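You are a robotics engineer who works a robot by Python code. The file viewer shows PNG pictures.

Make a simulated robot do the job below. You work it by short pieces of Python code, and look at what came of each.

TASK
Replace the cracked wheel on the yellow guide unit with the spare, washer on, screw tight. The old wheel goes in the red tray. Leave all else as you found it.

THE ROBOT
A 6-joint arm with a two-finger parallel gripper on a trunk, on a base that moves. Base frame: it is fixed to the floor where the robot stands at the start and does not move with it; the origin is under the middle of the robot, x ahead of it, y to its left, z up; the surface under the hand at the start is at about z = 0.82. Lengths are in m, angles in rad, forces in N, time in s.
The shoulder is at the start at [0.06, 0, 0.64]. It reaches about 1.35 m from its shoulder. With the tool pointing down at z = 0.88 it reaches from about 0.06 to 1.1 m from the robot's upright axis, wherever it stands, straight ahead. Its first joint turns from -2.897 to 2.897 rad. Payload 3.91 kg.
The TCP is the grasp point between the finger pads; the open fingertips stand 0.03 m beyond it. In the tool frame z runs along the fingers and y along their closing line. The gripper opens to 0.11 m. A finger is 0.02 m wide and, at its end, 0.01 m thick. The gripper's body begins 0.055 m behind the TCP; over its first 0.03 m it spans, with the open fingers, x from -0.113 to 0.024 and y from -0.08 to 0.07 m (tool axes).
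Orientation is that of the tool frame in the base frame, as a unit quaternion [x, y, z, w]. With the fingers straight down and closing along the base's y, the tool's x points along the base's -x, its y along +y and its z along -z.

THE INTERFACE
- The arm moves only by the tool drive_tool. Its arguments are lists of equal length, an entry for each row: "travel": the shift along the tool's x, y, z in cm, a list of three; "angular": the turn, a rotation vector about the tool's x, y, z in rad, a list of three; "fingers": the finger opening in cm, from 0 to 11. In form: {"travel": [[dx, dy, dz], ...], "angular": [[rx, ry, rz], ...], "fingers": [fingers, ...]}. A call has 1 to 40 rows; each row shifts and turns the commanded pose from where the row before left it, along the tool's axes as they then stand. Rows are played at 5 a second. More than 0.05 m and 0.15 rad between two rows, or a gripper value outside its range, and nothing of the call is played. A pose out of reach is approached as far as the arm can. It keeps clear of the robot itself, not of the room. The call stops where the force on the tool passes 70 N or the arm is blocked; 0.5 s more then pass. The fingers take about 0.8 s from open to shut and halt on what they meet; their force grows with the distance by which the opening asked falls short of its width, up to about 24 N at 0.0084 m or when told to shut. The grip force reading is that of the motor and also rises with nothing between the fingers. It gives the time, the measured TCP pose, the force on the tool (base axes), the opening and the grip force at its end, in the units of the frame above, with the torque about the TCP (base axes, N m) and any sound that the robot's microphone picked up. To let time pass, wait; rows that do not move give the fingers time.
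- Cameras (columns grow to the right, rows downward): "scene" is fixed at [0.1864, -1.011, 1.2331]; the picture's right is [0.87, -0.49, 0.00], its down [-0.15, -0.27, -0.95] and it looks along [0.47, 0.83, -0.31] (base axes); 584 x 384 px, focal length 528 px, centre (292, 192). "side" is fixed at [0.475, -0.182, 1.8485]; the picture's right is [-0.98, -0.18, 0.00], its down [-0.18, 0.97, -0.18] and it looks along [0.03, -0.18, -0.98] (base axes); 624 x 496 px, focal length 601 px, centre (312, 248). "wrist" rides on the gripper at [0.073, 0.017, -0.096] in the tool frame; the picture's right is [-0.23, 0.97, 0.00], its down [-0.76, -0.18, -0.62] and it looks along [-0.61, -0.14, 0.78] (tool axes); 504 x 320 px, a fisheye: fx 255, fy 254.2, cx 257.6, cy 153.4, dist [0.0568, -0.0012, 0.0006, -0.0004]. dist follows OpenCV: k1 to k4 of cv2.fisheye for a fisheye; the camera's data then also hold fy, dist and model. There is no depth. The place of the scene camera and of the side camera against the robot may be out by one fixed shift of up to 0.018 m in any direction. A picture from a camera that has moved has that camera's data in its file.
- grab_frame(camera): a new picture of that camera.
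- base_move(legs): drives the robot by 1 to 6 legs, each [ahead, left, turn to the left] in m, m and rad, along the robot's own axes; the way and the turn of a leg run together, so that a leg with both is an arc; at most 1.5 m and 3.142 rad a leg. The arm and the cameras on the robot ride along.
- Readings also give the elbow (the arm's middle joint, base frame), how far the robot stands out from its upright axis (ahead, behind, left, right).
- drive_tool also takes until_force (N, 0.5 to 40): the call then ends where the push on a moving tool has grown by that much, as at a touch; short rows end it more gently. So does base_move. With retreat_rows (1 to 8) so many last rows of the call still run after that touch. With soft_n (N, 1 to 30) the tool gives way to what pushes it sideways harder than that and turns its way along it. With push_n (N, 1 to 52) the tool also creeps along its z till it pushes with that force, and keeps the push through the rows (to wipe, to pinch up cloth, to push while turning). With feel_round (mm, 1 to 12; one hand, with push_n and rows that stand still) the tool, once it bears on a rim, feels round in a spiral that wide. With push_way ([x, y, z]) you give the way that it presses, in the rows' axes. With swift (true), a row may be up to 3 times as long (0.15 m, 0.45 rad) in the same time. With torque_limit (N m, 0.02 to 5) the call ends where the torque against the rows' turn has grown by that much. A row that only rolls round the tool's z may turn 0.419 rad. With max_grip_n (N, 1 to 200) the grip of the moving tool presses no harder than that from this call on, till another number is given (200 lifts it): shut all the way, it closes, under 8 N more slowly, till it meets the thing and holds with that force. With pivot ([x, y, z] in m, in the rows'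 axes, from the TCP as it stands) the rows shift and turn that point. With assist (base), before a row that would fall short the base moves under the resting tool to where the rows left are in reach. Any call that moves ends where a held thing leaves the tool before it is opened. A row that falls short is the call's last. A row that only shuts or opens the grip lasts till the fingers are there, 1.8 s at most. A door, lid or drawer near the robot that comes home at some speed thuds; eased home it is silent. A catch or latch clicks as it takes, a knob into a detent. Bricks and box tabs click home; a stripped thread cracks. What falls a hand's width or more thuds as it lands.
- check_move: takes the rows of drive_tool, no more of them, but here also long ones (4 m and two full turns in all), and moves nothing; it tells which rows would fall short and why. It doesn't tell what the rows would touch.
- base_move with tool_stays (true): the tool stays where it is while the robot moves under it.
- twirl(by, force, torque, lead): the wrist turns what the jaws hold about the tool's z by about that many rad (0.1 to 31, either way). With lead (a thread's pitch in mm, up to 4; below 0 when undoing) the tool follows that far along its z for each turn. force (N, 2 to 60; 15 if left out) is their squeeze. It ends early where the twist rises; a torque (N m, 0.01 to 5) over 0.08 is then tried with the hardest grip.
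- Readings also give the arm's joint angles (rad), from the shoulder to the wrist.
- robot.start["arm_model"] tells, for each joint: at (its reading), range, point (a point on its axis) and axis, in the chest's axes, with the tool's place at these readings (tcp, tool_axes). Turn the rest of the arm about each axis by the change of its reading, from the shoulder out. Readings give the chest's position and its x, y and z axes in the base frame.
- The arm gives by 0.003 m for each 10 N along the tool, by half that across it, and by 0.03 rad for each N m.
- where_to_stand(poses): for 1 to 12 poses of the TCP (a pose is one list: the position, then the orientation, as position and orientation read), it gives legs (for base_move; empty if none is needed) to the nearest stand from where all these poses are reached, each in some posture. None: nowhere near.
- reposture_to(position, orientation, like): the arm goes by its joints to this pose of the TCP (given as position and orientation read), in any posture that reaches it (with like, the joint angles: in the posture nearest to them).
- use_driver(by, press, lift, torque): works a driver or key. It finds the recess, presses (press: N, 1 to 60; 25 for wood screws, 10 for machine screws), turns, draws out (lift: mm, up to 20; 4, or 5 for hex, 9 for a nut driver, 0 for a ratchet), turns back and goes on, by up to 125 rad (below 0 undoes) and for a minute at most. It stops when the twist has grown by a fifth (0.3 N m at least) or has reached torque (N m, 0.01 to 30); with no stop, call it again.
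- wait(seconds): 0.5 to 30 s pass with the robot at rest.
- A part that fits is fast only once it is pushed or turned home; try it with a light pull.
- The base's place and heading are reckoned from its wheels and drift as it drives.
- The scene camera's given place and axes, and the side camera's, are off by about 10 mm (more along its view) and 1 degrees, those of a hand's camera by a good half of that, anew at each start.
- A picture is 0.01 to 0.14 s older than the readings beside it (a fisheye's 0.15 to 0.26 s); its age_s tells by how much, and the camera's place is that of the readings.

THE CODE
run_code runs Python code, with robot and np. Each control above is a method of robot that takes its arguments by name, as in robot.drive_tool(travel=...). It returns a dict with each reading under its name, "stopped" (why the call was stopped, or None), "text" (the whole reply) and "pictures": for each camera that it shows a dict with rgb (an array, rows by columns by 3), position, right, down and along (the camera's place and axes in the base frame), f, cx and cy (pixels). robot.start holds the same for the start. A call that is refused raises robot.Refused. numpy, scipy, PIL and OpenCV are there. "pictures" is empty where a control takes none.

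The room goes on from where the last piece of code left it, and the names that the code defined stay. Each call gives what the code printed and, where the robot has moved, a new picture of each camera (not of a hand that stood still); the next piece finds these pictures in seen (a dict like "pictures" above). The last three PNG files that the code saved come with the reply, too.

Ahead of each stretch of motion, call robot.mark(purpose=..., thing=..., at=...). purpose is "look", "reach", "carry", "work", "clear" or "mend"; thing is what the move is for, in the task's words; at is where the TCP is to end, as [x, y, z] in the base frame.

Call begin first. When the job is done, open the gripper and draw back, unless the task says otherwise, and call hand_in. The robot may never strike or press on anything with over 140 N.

Request:
begin()

```text
The code runs in /workdir/runs/start0.
time_s: 0.0
position: [0.6, 0.0828, 1.048]
orientation: [0.0, 1.0, 0.0, -0.002]
force: [0.2, 0.4, -0.4]
torque: [-0.01, 0.01, -0.01]
finger_gap: 0.1099
grip_force: 0.0
joint angles: [-0.152, -0.086, 0.0, 1.705, 0.0, 1.52, 0.152]
elbow: [0.0563, -0.0002, 1.2308]
robot x, y, heading: [-0.0015, 0.0004, 0.003]
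stands out: [0.718, 0.305, 0.305, 0.305]
chest position: [0.0623, 0.0006, 0.6394]
chest axes: [[1.0, 0.0, -0.0026], [0.0, 1.0, -0.0002], [0.0026, 0.0002, 1.0]]
at 0 s; pictures: scene, wrist, side
```

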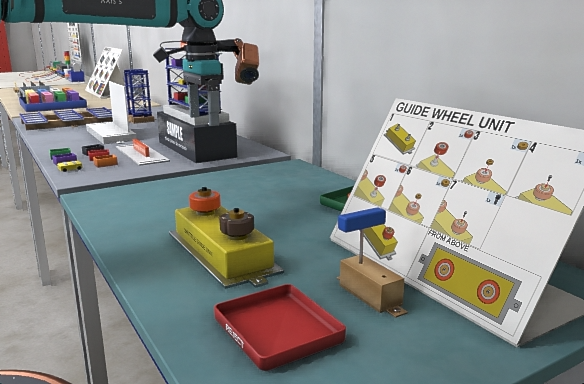

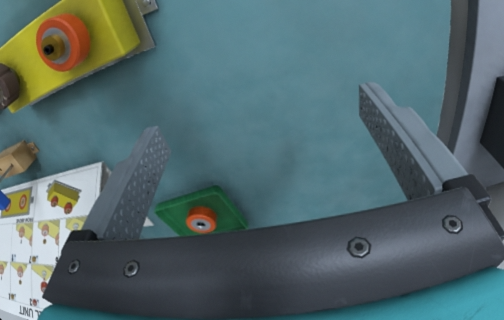

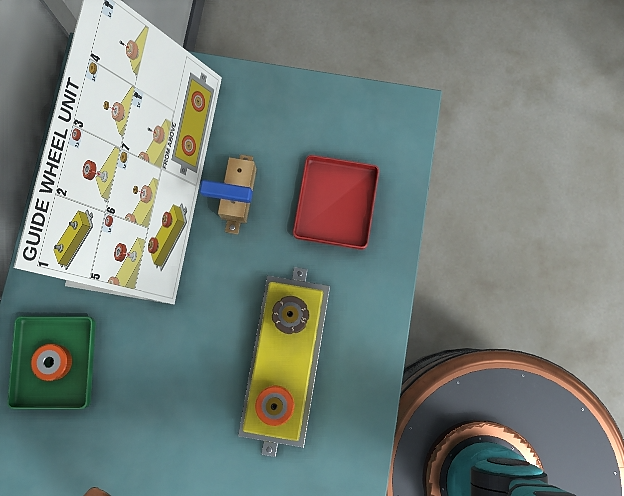

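```python
import cv2, json
from PIL import Image
st=robot.start
print({k:v for k,v in st.items() if k not in('pictures',)})
for c,p in st['pictures'].items(): print(c,{k:v for k,v in p.items() if k!='rgb'})
def crop(p,box,s,name):
    im=Image.fromarray(p['rgb'] if isinstance(p,dict) else p).crop(box)
    im=im.resize((int(im.width*s),int(im.height*s)),Image.BICUBIC); im.save(name)
P=st['pictures']
crop(P['scene'],(320,90,584,360),4,'a.png')
crop(P['scene'],(160,170,300,300),7,'b.png')
crop(P['side'],(180,130,400,470),3.5,'c.png')
```

```text
{'stopped': None, 'text': 'time_s: 0.0\nposition: [0.6, 0.0828, 1.048]\norientation: [0.0, 1.0, 0.0, -0.002]\nforce: [0.2, 0.4, -0.4]\ntorque: [-0.01, 0.01, -0.01]\nfinger_gap: 0.1099\ngrip_force: 0.0\njoint angles: [-0.152, -0.086, 0.0, 1.705, 0.0, 1.52, 0.152]\nelbow: [0.0563, -0.0002, 1.2308]\nrobot x, y, heading: [-0.0015, 0.0004, 0.003]\nstands out: [0.718, 0.305, 0.305, 0.305]\nchest position: [0.0623, 0.0006, 0.6394]\nchest axes: [[1.0, 0.0, -0.0026], [0.0, 1.0, -0.0002], [0.0026, 0.0002, 1.0]]', 'time_s': 0.0, 'position': [0.6, 0.0828, 1.048], 'orientation': [0.0, 1.0, 0.0, -0.002], 'force': [0.2, 0.4, -0.4], 'torque': [-0.01, 0.01, -0.01], 'finger_gap': 0.1099, 'grip_force': 0.0, 'joint angles': [-0.152, -0.086, 0.0, 1.705, 0.0, 1.52, 0.152], 'elbow': [0.0563, -0.0002, 1.2308], 'robot x, y, heading': [-0.0015, 0.0004, 0.003], 'stands out': [0.718, 0.305, 0.305, 0.305], 'chest position': [0.0623, 0.0006, 0.6394], 'chest axes': [[1.0, 0.0, -0.0026], [0.0, 1.0, -0.0002], [0.0026, 0.0002, 1.0]], 'arm_model': {'at': [-0.15219, -0.08587, 0.0, 1.70554, -0.00035, 1.52053, 0.15219], 'range': [[-2.86234, 2.86234], [-1.46608, 2.05949], [0.0, 0.0], [0.03491, 2.56563], [-2.86234, 2.86234], [-2.00713, 2.00713], [-3.00197, 3.00197]], 'point':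 [[-0.0013, -0.0001, -0.1493], [-0.0017, -0.0002, 0.0007], [-0.0172, -0.0025, 0.1778], [-0.0079, -0.001, 0.5952], [0.1671, 0.0258, 0.6334], [0.5345, 0.0822, 0.6162], [0.5348, 0.0822, 0.5462]], 'axis': [[0.0026, 0.0002, -1.0], [-0.1516, 0.9884, -0.0001], [0.0, 0.0, 0.0], [-0.1516, 0.9884, -0.0001], [0.9874, 0.1515, -0.0462], [-0.1516, 0.9884, -0.0004], [0.0042, 0.0002, -1.0]], 'slides': [False, False, False, False, False, False, False], 'tcp': [0.5353, 0.0822, 0.4112], 'tool_axes': [[-1.0, -0.0001, -0.0042], [-0.0001, 1.0, 0.0002], [0.0042, 0.0002, -1.0]]}}
scene {'position': array([ 0.1864, -1.011 ,  1.2331]), 'right': array([ 0.8714, -0.4905,  0.    ]), 'down': array([-0.152 , -0.27  , -0.9508]), 'along': array([ 0.4664,  0.8286, -0.3098]), 'f': 527.5, 'cx': 292.0, 'cy': 192.0, 'age_s': 0.089}
wrist {'position': array([0.528 , 0.1003, 1.1429]), 'right': array([ 0.2278,  0.9737, -0.0011]), 'down': array([ 0.7622, -0.1777,  0.6225]), 'along': array([ 0.6059, -0.1426, -0.7826]), 'f': 255.0, 'cx': 257.6, 'cy': 153.4, 'fy': 254.2, 'dist': array([ 0.0568, -0.0012,  0.0006, -0.0004]), 'model': 'fisheye', 'age_s': 0.234}
side {'position': array([ 0.475 , -0.182 ,  1.8485]), 'right': array([-0.9832, -0.1826,  0.    ]), 'down': array([-0.1796,  0.9672, -0.1799]), 'along': array([ 0.0328, -0.1768, -0.9837]), 'f': 600.7, 'cx': 312.0, 'cy': 248.0, 'age_s': 0.073}
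at 0 s; pictures: a.png, b.png, c.png
```

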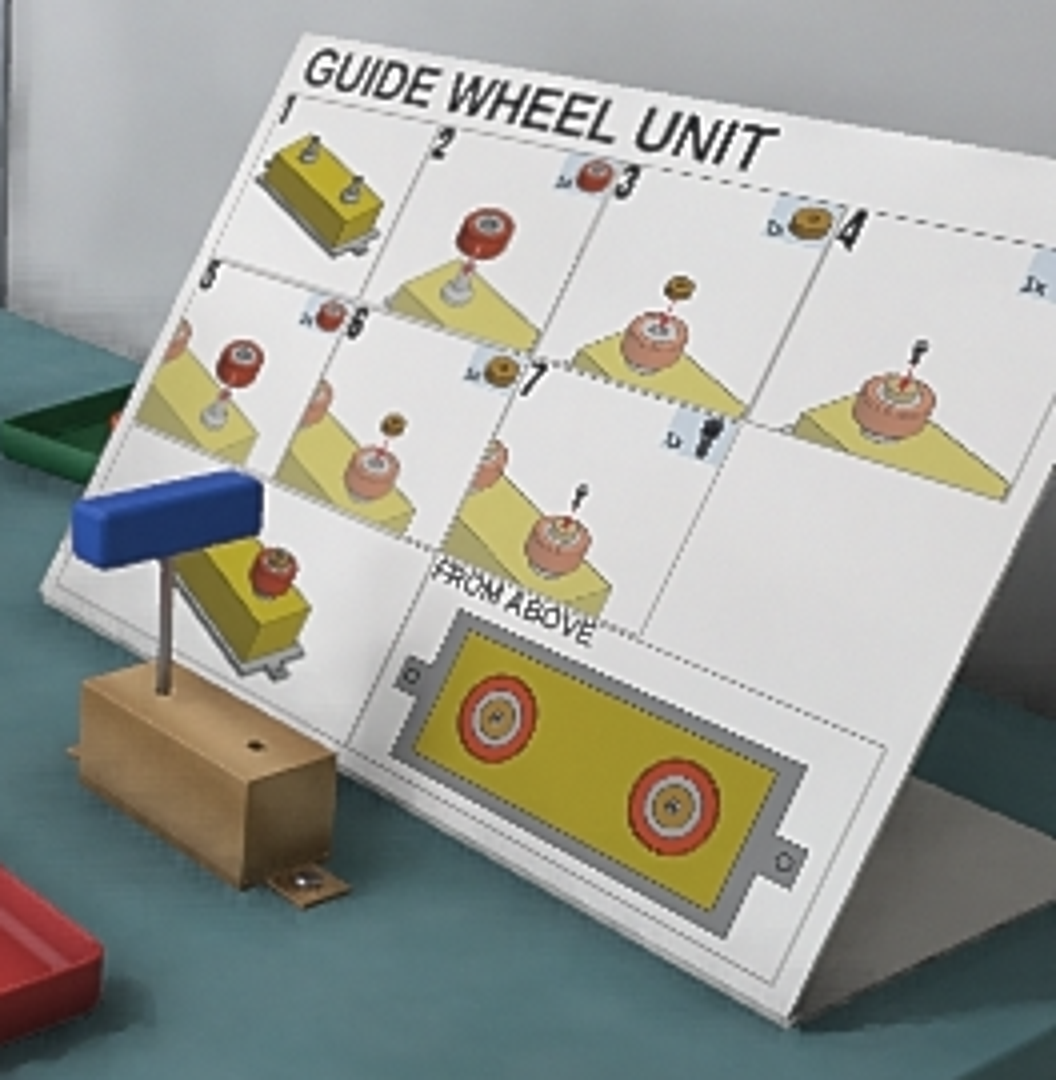

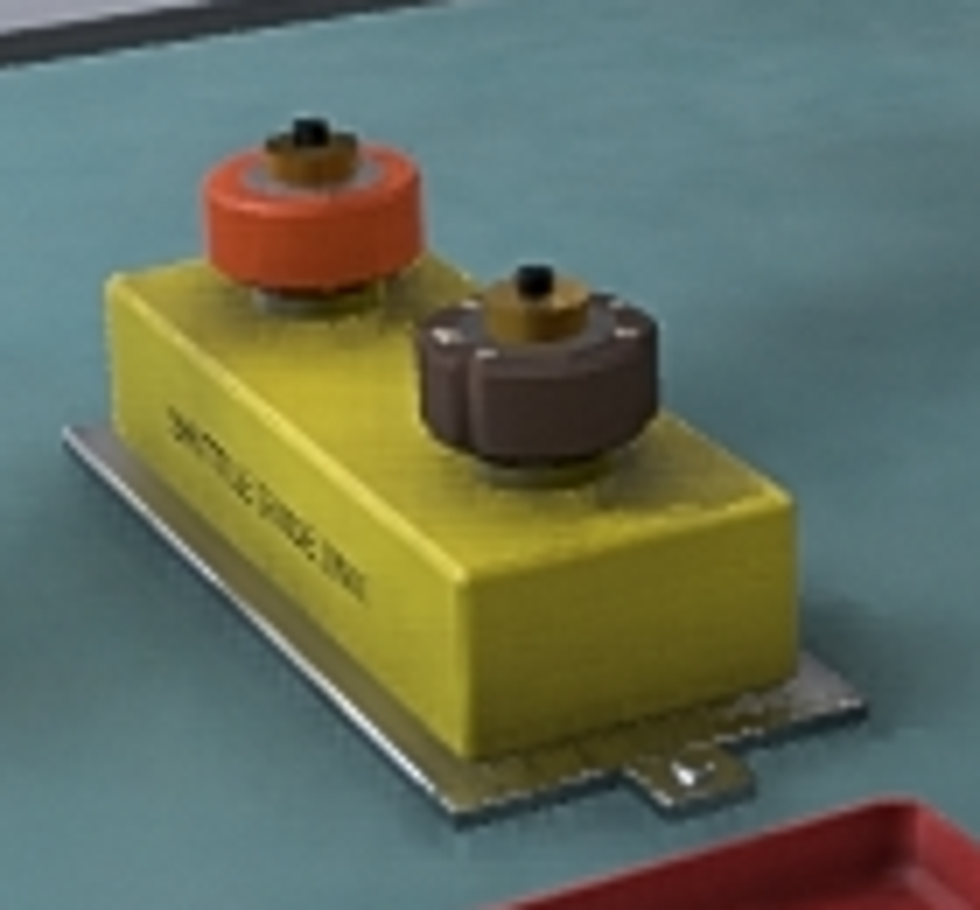

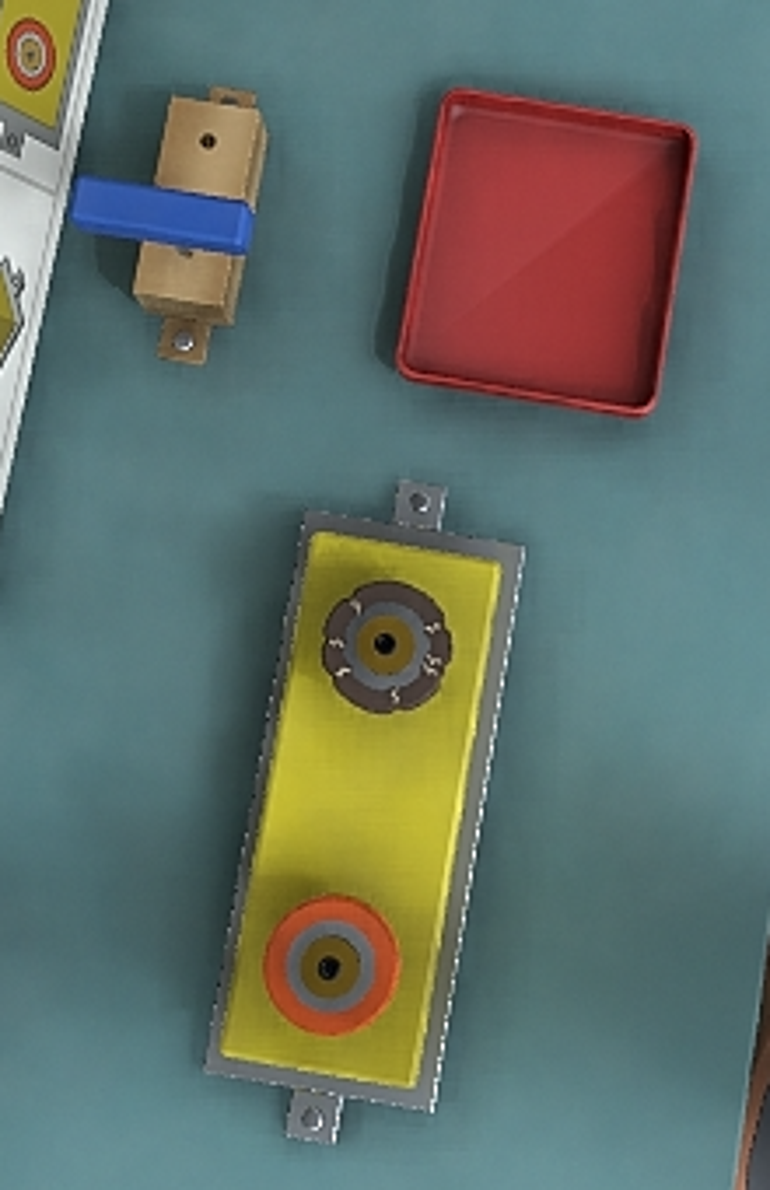

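```python
from scipy.spatial.transform import Rotation as Rot
from scipy.optimize import least_squares
from PIL import ImageDraw
def camR(p): return np.array([p['right'],p['down'],p['along']]).T
def ray_c(p,u,v):
    if p.get('model')=='fisheye':
        K=np.array([[p['f'],0,p['cx']],[0,p['fy'],p['cy']],[0,0,1.]])
        x=cv2.fisheye.undistortPoints(np.array([[[u,v]]],float),K,np.array(p['dist'],float))[0,0]
        d=np.array([x[0],x[1],1])
    else: d=np.array([(u-p['cx'])/p['f'],(v-p['cy'])/p['f'],1])
    return d/np.linalg.norm(d)
def ray(p,u,v):
    d=camR(p)@ray_c(p,u,v); return np.array(p['position']),d/np.linalg.norm(d)
def atz(p,u,v,z):
    o,d=ray(p,u,v); return o+d*(z-o[2])/d[2]
def proj(p,X):
    X=np.atleast_2d(X); c=(X-np.array(p['position']))@camR(p)
    if p.get('model')=='fisheye':
        r=np.hypot(c[:,0],c[:,1]); th=np.arctan2(r,c[:,2]); k=p['dist']
        td=th*(1+k[0]*th**2+k[1]*th**4+k[2]*th**6+k[3]*th**8)
        o=np.c_[p['cx']+p['f']*td*c[:,0]/r,p['cy']+p['fy']*td*c[:,1]/r]
    else: o=np.c_[p['cx']+p['f']*c[:,0]/c[:,2],p['cy']+p['f']*c[:,1]/c[:,2]]
    return o if len(o)>1 else o[0]
def tri(obs):
    A=np.zeros((3,3));b=np.zeros(3);rs=[]
    for p,u,v in obs:
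        o,d=ray(p,u,v);M=np.eye(3)-np.outer(d,d);A+=M;b+=M@o;rs.append((o,M))
    X=np.linalg.solve(A,b); return X,[float(np.linalg.norm(M@(X-o))) for o,M in rs]
def gcrop(p,box,s,name,step=10,pts=None,gain=1.0):
    a=p['rgb'] if isinstance(p,dict) else p
    if gain!=1: a=(255*(a/255.)**(1/gain)).astype(np.uint8)
    im=Image.fromarray(a).crop(box); im=im.resize((im.width*s,im.height*s),Image.BICUBIC)
    d=ImageDraw.Draw(im)
    for x in range(-(-box[0]//step)*step,box[2],step):
        X=(x-box[0]+.5)*s; d.line([(X,0),(X,8)],fill=(255,255,0)); d.text((X-8,9),str(x),fill=(255,255,0))
    for y in range(-(-box[1]//step)*step,box[3],step):
        Y=(y-box[1]+.5)*s; d.line([(0,Y),(8,Y)],fill=(255,255,0)); d.text((10,Y-5),str(y),fill=(255,255,0))
    if pts is not None:
        for u,v in np.atleast_2d(pts):
            X=(u-box[0]+.5)*s;Y=(v-box[1]+.5)*s; d.ellipse([X-1.2,Y-1.2,X+1.2,Y+1.2],fill=(0,255,0))
    if name: im.save(name)
    return im
np.set_printoptions(precision=4,suppress=True,linewidth=150)
gcrop(P['scene'],(325,200,415,325),9,'a.png')
gcrop(P['side'],(190,145,270,240),11,'b.png')
gcrop(P['wrist'],(0,0,270,260),4,'c.png',20)
S,C=P['side'],P['scene']
print('old screw top',tri([(S,289.5,313.5),(C,236,208.3)]))
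print('good screw top',tri([(S,273.5,406),(C,204,187.3)]))
print('hole',tri([(S,239,170),(C,383.8,275.8)]))
print('tab screw',tri([(S,299.3,273),(C,258.5,279.7)]))
```

```text
old screw top (array([ 0.5171, -0.2394,  0.9328]), [0.0038360423538349657, 0.0038360423538349214])
good screw top (array([ 0.5133, -0.1009,  0.9322]), [0.005169611566044326, 0.0051696115660443])
hole (array([ 0.6516, -0.4652,  0.8739]), [0.0018994663575000992, 0.0018994663575004295])
tab screw (array([ 0.519 , -0.3165,  0.8339]), [0.003448515306811953, 0.003448515306811866])
at 0 s; pictures: a.png, b.png, c.png
```

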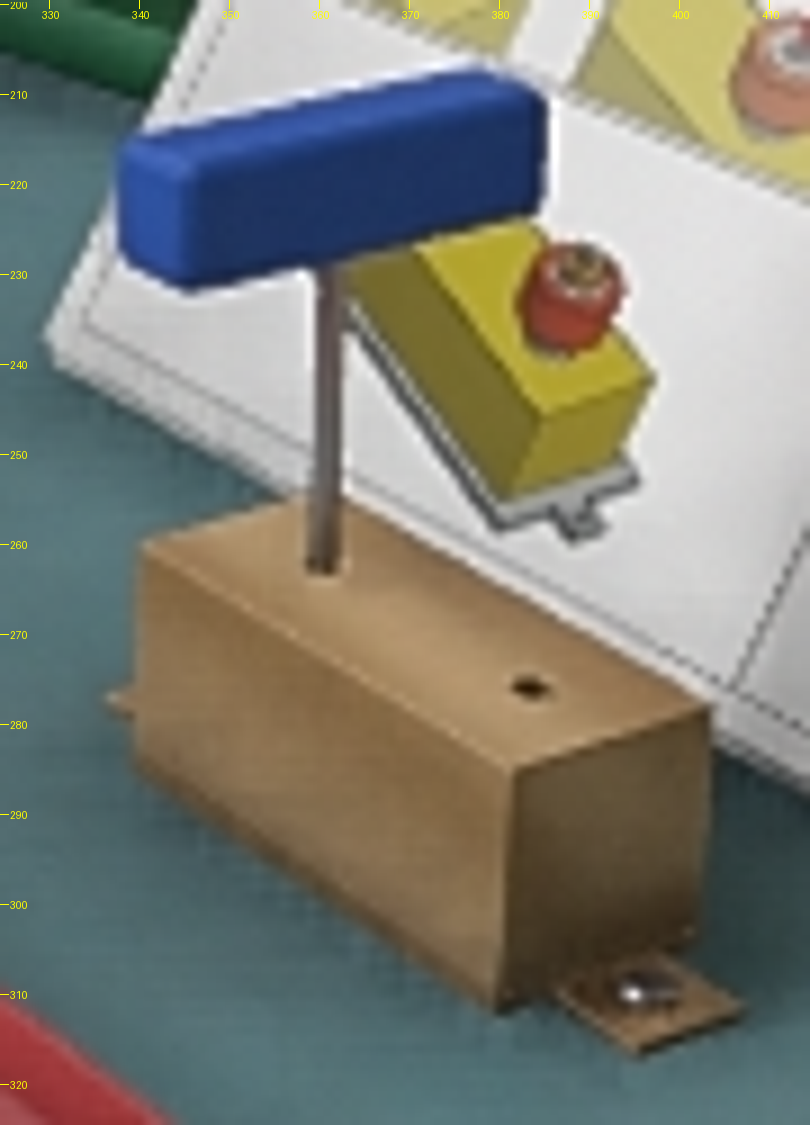

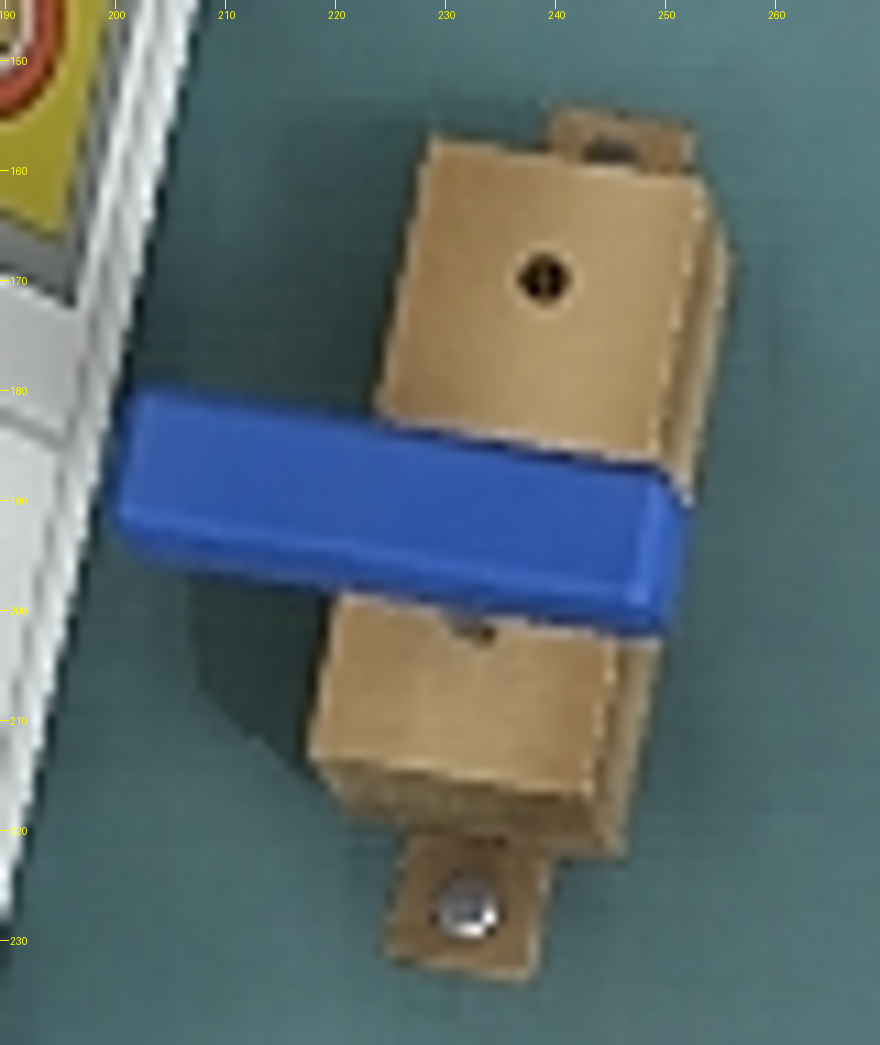

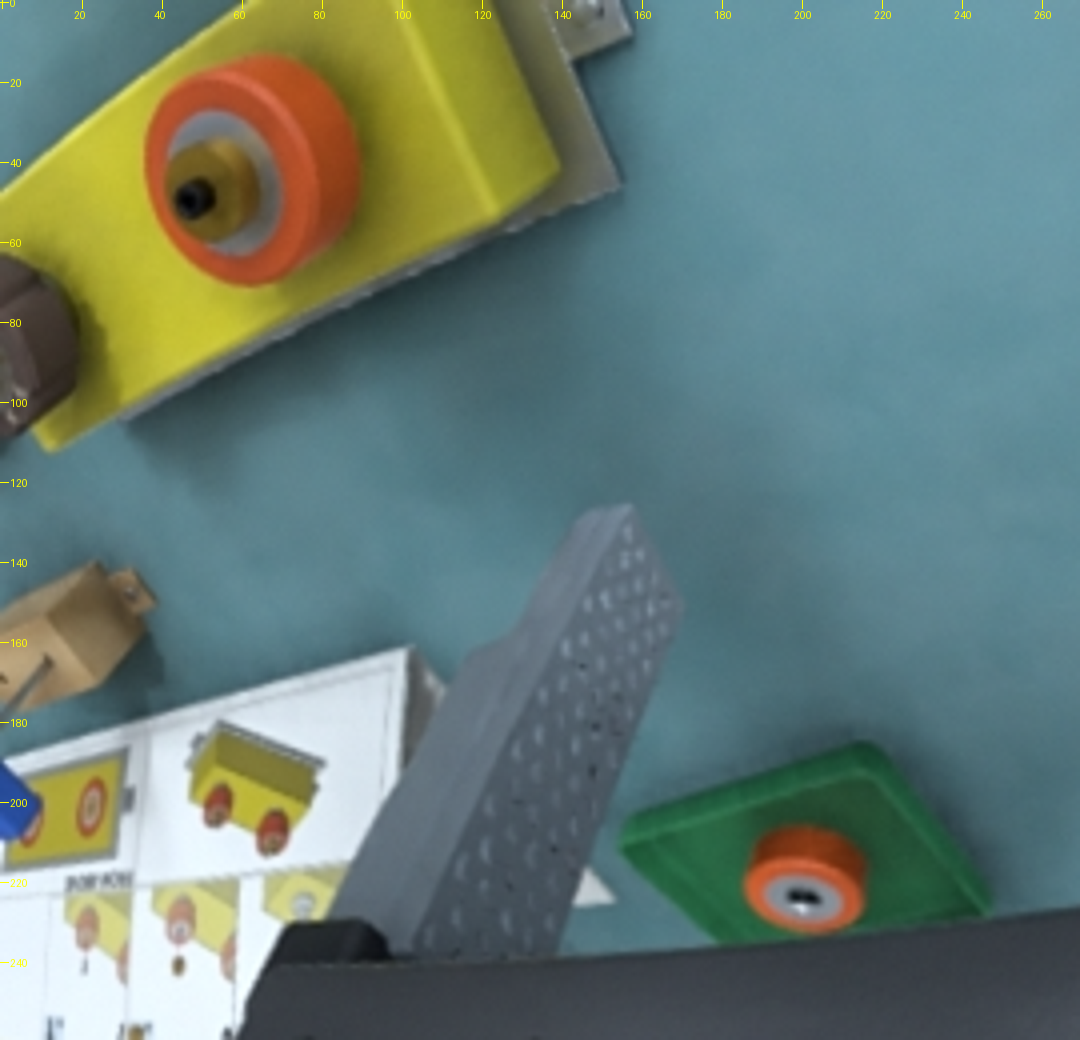

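```python
W=P['wrist']
gcrop(C,(130,0,290,140),7,'a.png')
gcrop(S,(0,300,110,420),8,'b.png')
gcrop(W,(250,0,504,320),4,'c.png',20)
print('key hole',tri([(S,232.6,201.5),(C,360.3,262.5)]), tri([(S,232.6,201.5),(C,360.3,262.5),(W,11.5,164.5)]))
print('good screw',tri([(S,273.5,406),(C,204,187.3),(W,46.8,50)]),tri([(C,204,187.3),(W,46.8,50)]),tri([(S,273.5,406),(W,46.8,50)]))
print('handle top',tri([(S,225,189),(C,361.5,212.3)]))
for n,s,c in [('b1',(253,161),(381,285)),('b2',(228.7,156.7),(403.5,278)),('b3',(243,217),(340,260))]:
    print(n,tri([(S,*s),(C,*c)]))
print('board',tri([(S,175,304),(C,330,238)]),tri([(S,15,268),(C,395,98)]),tri([(S,222,76),(C,517,343)]))
print('spare',tri([(S,49,362),(W,200,223.5)]))
for uv in [(307,156),(379,166),(367,249),(294,237)]: print(atz(S,*uv,0.845))
```

```text
key hole (array([ 0.6505, -0.4096,  0.8726]), [0.0025297715198990033, 0.002529771519899133]) (array([ 0.651 , -0.4103,  0.8754]), [0.0012895157563012167, 0.004448257001294883, 0.003419997322624748])
good screw (array([ 0.5147, -0.103 ,  0.9347]), [0.00334652455993221, 0.0074892204868507355, 0.004526071682811142]) (array([ 0.5128, -0.1042,  0.9345]), [0.005910861960933632, 0.0059108619609336615]) (array([ 0.5182, -0.1032,  0.9383]), [0.0002814919661595426, 0.00028149196615960504])
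handle top (array([ 0.6508, -0.4072,  0.9557]), [0.002790157989033757, 0.0027901579890339157])
b1 (array([ 0.6312, -0.485 ,  0.8734]), [0.0023475313663344067, 0.0023475313663342224])
b2 (array([ 0.6731, -0.4847,  0.8738]), [0.0024076727276206565, 0.0024076727276209253])
b3 (array([ 0.6279, -0.3867,  0.8727]), [0.0026083224384830747, 0.00260832243848304])
board (array([ 0.7161, -0.2262,  0.8327]), [0.0031514300888108326, 0.0031514300888107805]) (array([ 0.8628, -0.2211,  1.0924]), [0.004284362170877261, 0.0042843621708773295]) (array([ 0.7255, -0.6436,  0.8386]), [0.00039877839922067217, 0.0003987783992204483])
spare (array([ 0.8922, -0.0981,  0.8578]), [0.000718806124372933, 0.0007188061243729646])
[ 0.5469 -0.5214  0.845 ]
[ 0.4202 -0.5264  0.845 ]
[ 0.4163 -0.3777  0.845 ]
[ 0.5421 -0.3755  0.845 ]
at 0 s; pictures: a.png, b.png, c.png
```

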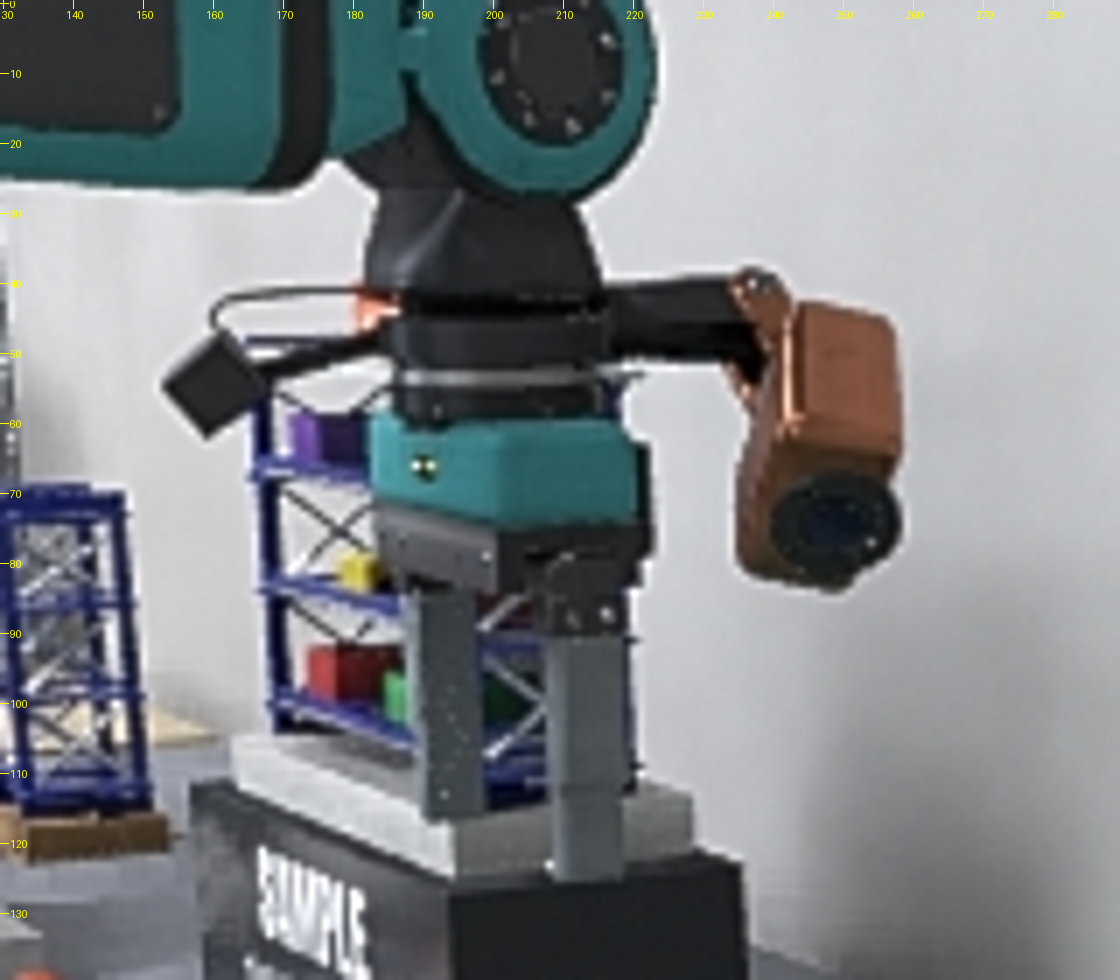

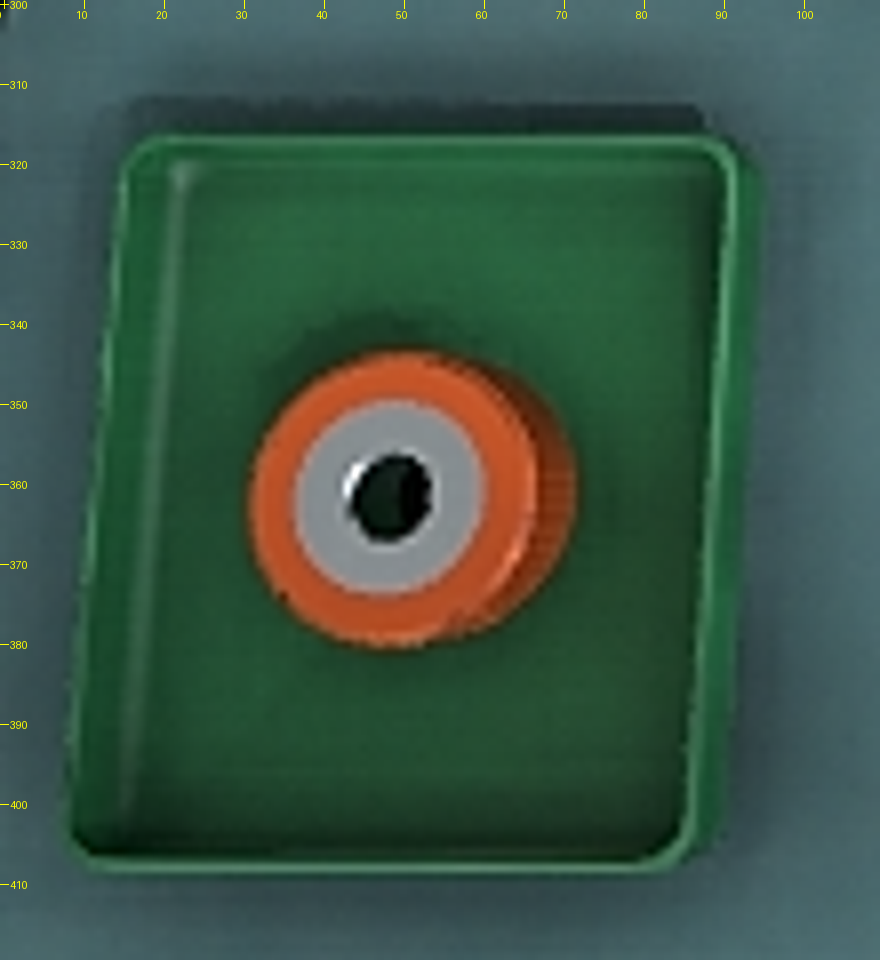

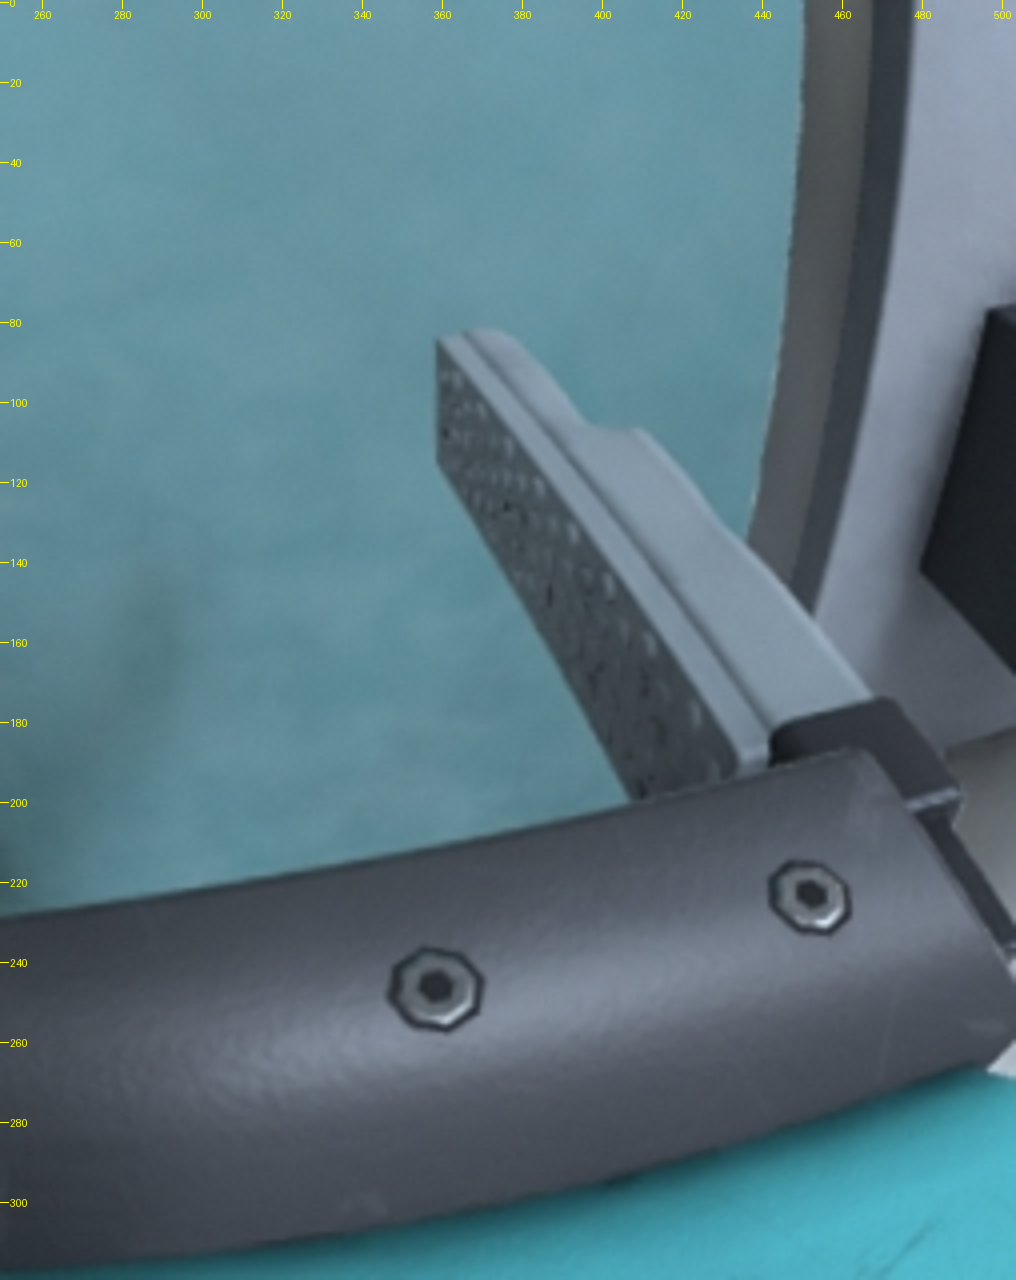

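```python
R0=np.array([[-1,0,0],[0,1,0],[0,0,-1.]])
def Rz(a): return Rot.from_rotvec([0,0,a]).as_matrix()
def Rd(yaw=0): return Rz(yaw)@R0
class G: pass
G.last=robot.start; G.cp=np.array(st['position']); G.cR=Rot.from_quat(st['orientation']).as_matrix(); G.f=11.0
LOG=[dict(r=st,pics=st['pictures'])]
def meas(r=None):
    r=r or G.last; return np.array(r['position']),Rot.from_quat(r['orientation']).as_matrix()
def sync(): G.cp,G.cR=meas()
def show(r):
    p,R=meas(r); 
    print('t',r['time_s'],'pos',p,'rot',Rot.from_matrix(R@R0.T).as_rotvec(),'F',r['force'],'T',r['torque'],'gap',r['finger_gap'],'grip',r['grip_force'],'stopped',r['stopped'],{k:v for k,v in r.items() if k not in ('pictures','text','time_s','position','orientation','force','torque','finger_gap','grip_force','stopped','elbow','robot x, y, heading','stands out','chest position','chest axes')})
def rows_from(poses):
    T=[];A=[];F=[];p,R=G.cp,G.cR
    for q,Q,f in poses:
        T.append((R.T@(q-p)*100).tolist());A.append(Rot.from_matrix(R.T@Q).as_rotvec().tolist());F.append(float(np.clip(f,0,11)));p,R=q,Q
    return dict(travel=T,angular=A,fingers=F)
def play(poses,**kw):
    r=robot.drive_tool(**rows_from(poses),**kw); G.last=r
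    G.cp,G.cR,G.f=poses[-1]
    if r['stopped']: sync()
    show(r); return r
def path(pts,R=None,f=None,v=0.035,w=0.11,n=None,fspan=(0,1),rspan=(0,1),rad=0.03):
    pts=[G.cp]+[np.array(q,float) for q in np.atleast_2d(pts)]
    R=G.cR if R is None else R; f=G.f if f is None else f
    D=[pts[0]]
    for i in range(1,len(pts)-1):
        a,b,c=pts[i-1:i+2]; la,lc=np.linalg.norm(a-b),np.linalg.norm(c-b); r_=min(rad,la/2,lc/2)
        s_,e_=b+(a-b)/la*r_,b+(c-b)/lc*r_
        D+=[(1-t)**2*s_+2*t*(1-t)*b+t*t*e_ for t in np.linspace(0,1,12)]
    D=np.array(D+[pts[-1]]); L=np.r_[0,np.cumsum(np.linalg.norm(np.diff(D,axis=0),axis=1)+1e-12)]
    rv=Rot.from_matrix(G.cR.T@R).as_rotvec()
    if n is None: n=int(np.ceil(max(L[-1]/v,np.linalg.norm(rv)/w/(rspan[1]-rspan[0]),0.01)))+2
    n=min(n,40)
    k=np.arange(n); sp=np.minimum(np.minimum(k+1,n-k),3.); s=np.cumsum(sp)/sp.sum()
    fr=lambda t,sp_:float(np.clip((t-sp_[0])/(sp_[1]-sp_[0]),0,1))
    return [(np.array([np.interp(t*L[-1],L,D[:,j]) for j in range(3)]),G.cR@Rot.from_rotvec(rv*fr(t,rspan)).as_matrix(),G.f+(f-G.f)*fr(t,fspan)) for t in s]
def snap():
    pics={c:robot.grab_frame(camera=c)['pictures'][c] for c in('wrist','scene','side')}
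    LOG.append(dict(r=G.last,pics=pics)); print('log',len(LOG)-1); return pics
robot.mark(purpose='reach',thing='hex key',at=[0.651,-0.409,0.95])
r=play(path([0.615,-0.07,1.045],f=9)); snap()
print(G.cp)
r=play(path([0.638,-0.29,1.035],f=6.5)); snap()
print(G.cp)
gcrop(LOG[1]['pics']['wrist'],(0,0,504,320),3,'a.png',20)
gcrop(LOG[2]['pics']['wrist'],(0,0,504,320),3,'b.png',20)
```

```text
t 2.6 pos [ 0.6154 -0.071   1.0456] rot [ 0.002 -0.002 -0.002] F [0.9, -0.5, 0.1] T [0.0, -0.01, 0.02] gap 0.0911 grip 0.0 stopped None {'joint angles': [0.127, -0.066, 0.0, 1.689, 0.002, 1.513, -0.127], "joints allow a turn about the tool's z of": [3.142, -2.793]}
log 1
[ 0.615 -0.07   1.045]
t 5.0 pos [ 0.6376 -0.2916  1.0346] rot [0.    0.002 0.   ] F [1.1, -0.1, 0.0] T [-0.03, -0.02, -0.02] gap 0.0651 grip 0.1 stopped None {'joint angles': [0.468, 0.082, 0.0, 1.545, -0.002, 1.517, -0.468], "joints allow a turn about the tool's z of": [3.316, -2.443]}
log 2
[ 0.638 -0.29   1.035]
at 5 s; pictures: scene, wrist, side, a.png, b.png
```

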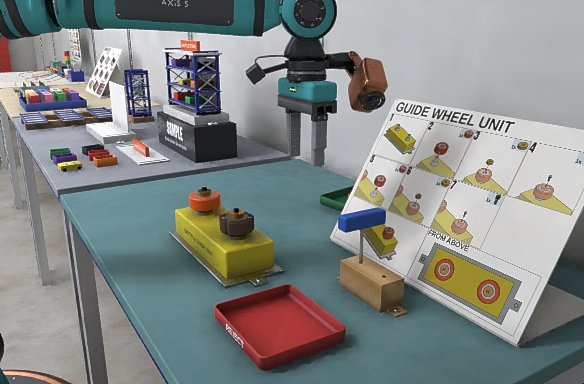

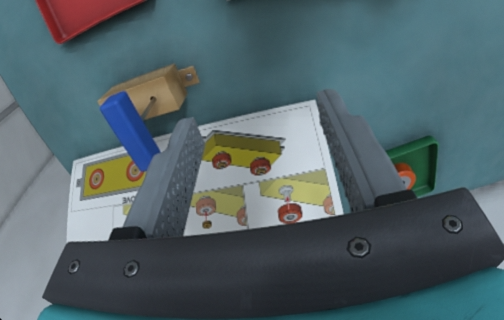

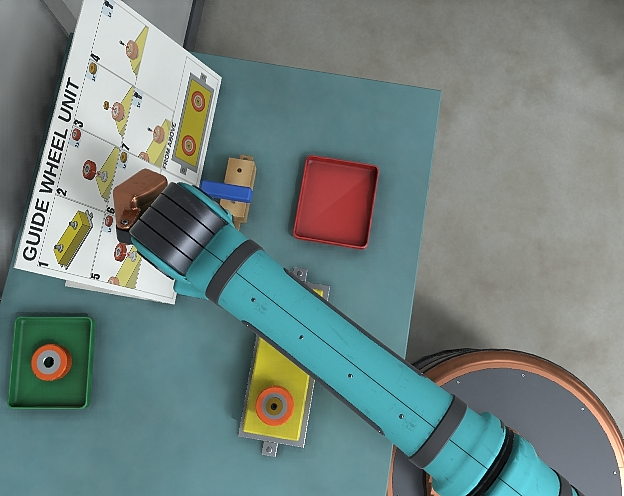

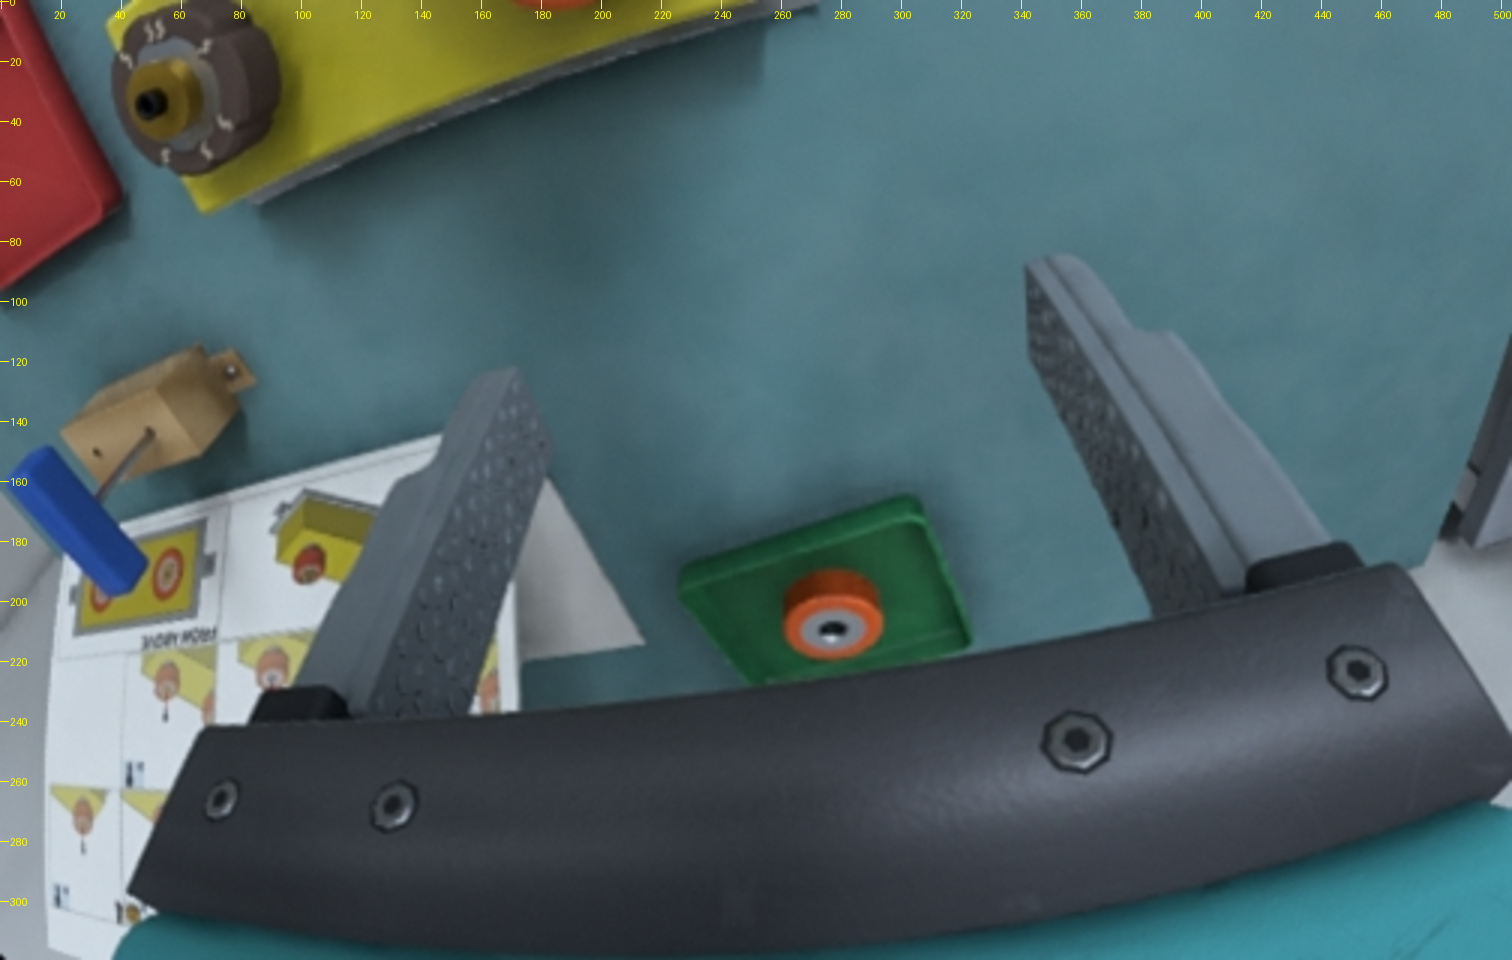

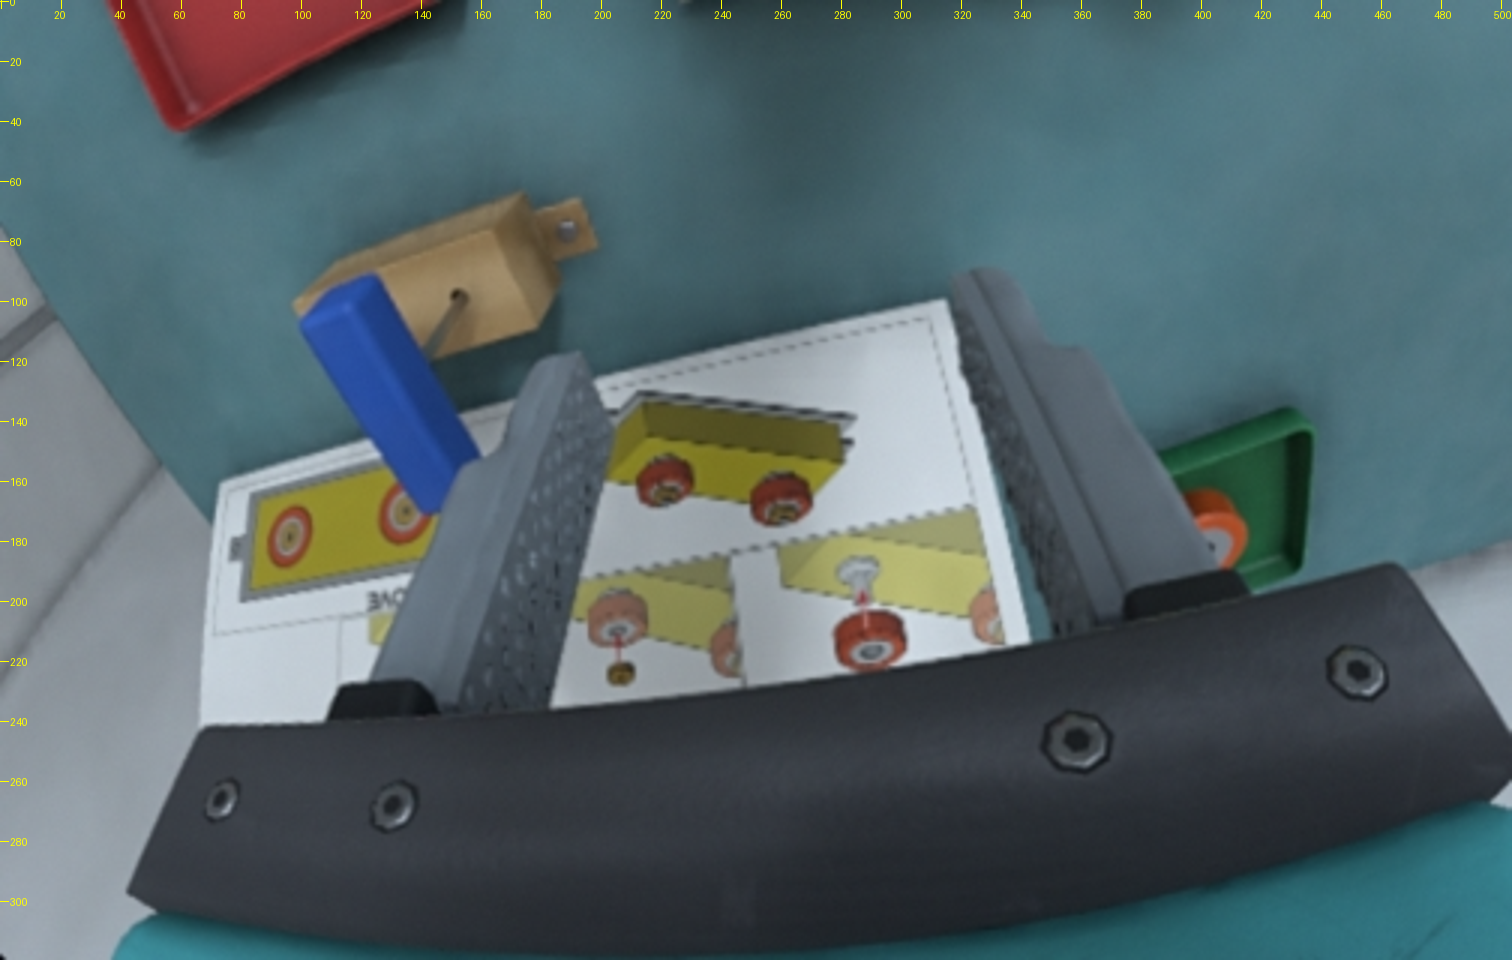

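```python
r=play(path([0.651,-0.409,1.015],f=4.5)); snap()
gcrop(LOG[3]['pics']['wrist'],(0,0,504,320),3,'a.png',20)
gcrop(LOG[3]['pics']['wrist'],(170,40,340,200),7,'b.png',10)
gcrop(LOG[3]['pics']['scene'],(290,70,450,290),5,'c.png',10)
for L in LOG:
    p,R=meas(L['r']);w=L['pics']['wrist'];g=L['r']['finger_gap']
    print(R.T@(w['position']-p),(R.T@camR(w)).T.ravel())
    print(proj(w,[p+R@np.array([sx*0.01,sy*g/2,0.03]) for sy in(-1,1) for sx in (1,-1)]).ravel())
```

```text
t 7.0 pos [ 0.6504 -0.4099  1.0156] rot [ 0.006 -0.002  0.002] F [0.5, -1.5, 0.5] T [0.04, 0.02, 0.02] gap 0.0437 grip 0.1 stopped None {'joint angles': [0.609, 0.204, 0.0, 1.431, 0.003, 1.503, -0.609], "joints allow a turn about the tool's z of": [3.491, -2.269]}
log 3
[ 0.0724  0.0175 -0.0946] [-0.2278  0.9737  0.0002 -0.7597 -0.1777 -0.6255 -0.609  -0.1426  0.7802]
[163.0805 123.807  176.2909 149.4976 351.373   84.7825 352.3728 115.7481]
[ 0.0729  0.0176 -0.0942] [-0.2249  0.9745  0.0008 -0.7615 -0.1751 -0.6239 -0.6079 -0.1409  0.7813]
[176.6276 121.8493 189.1672 148.1946 334.5952  89.6009 336.6598 120.4271]
[ 0.0723  0.0183 -0.0951] [-0.2264  0.9741  0.0017 -0.7632 -0.1762 -0.6216 -0.6053 -0.142   0.7833]
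[196.1375 116.44   207.6714 143.7035 309.9393  92.8824 313.8753 123.494 ]
[ 0.0729  0.018  -0.0942] [-0.2284  0.9736  0.003  -0.76   -0.1764 -0.6256 -0.6086 -0.1452  0.7802]
[214.7057 112.7005 225.2898 140.6612 291.9311  96.673  297.2377 126.9555]
at 7 s; pictures: scene, wrist, side, a.png, b.png, c.png
```

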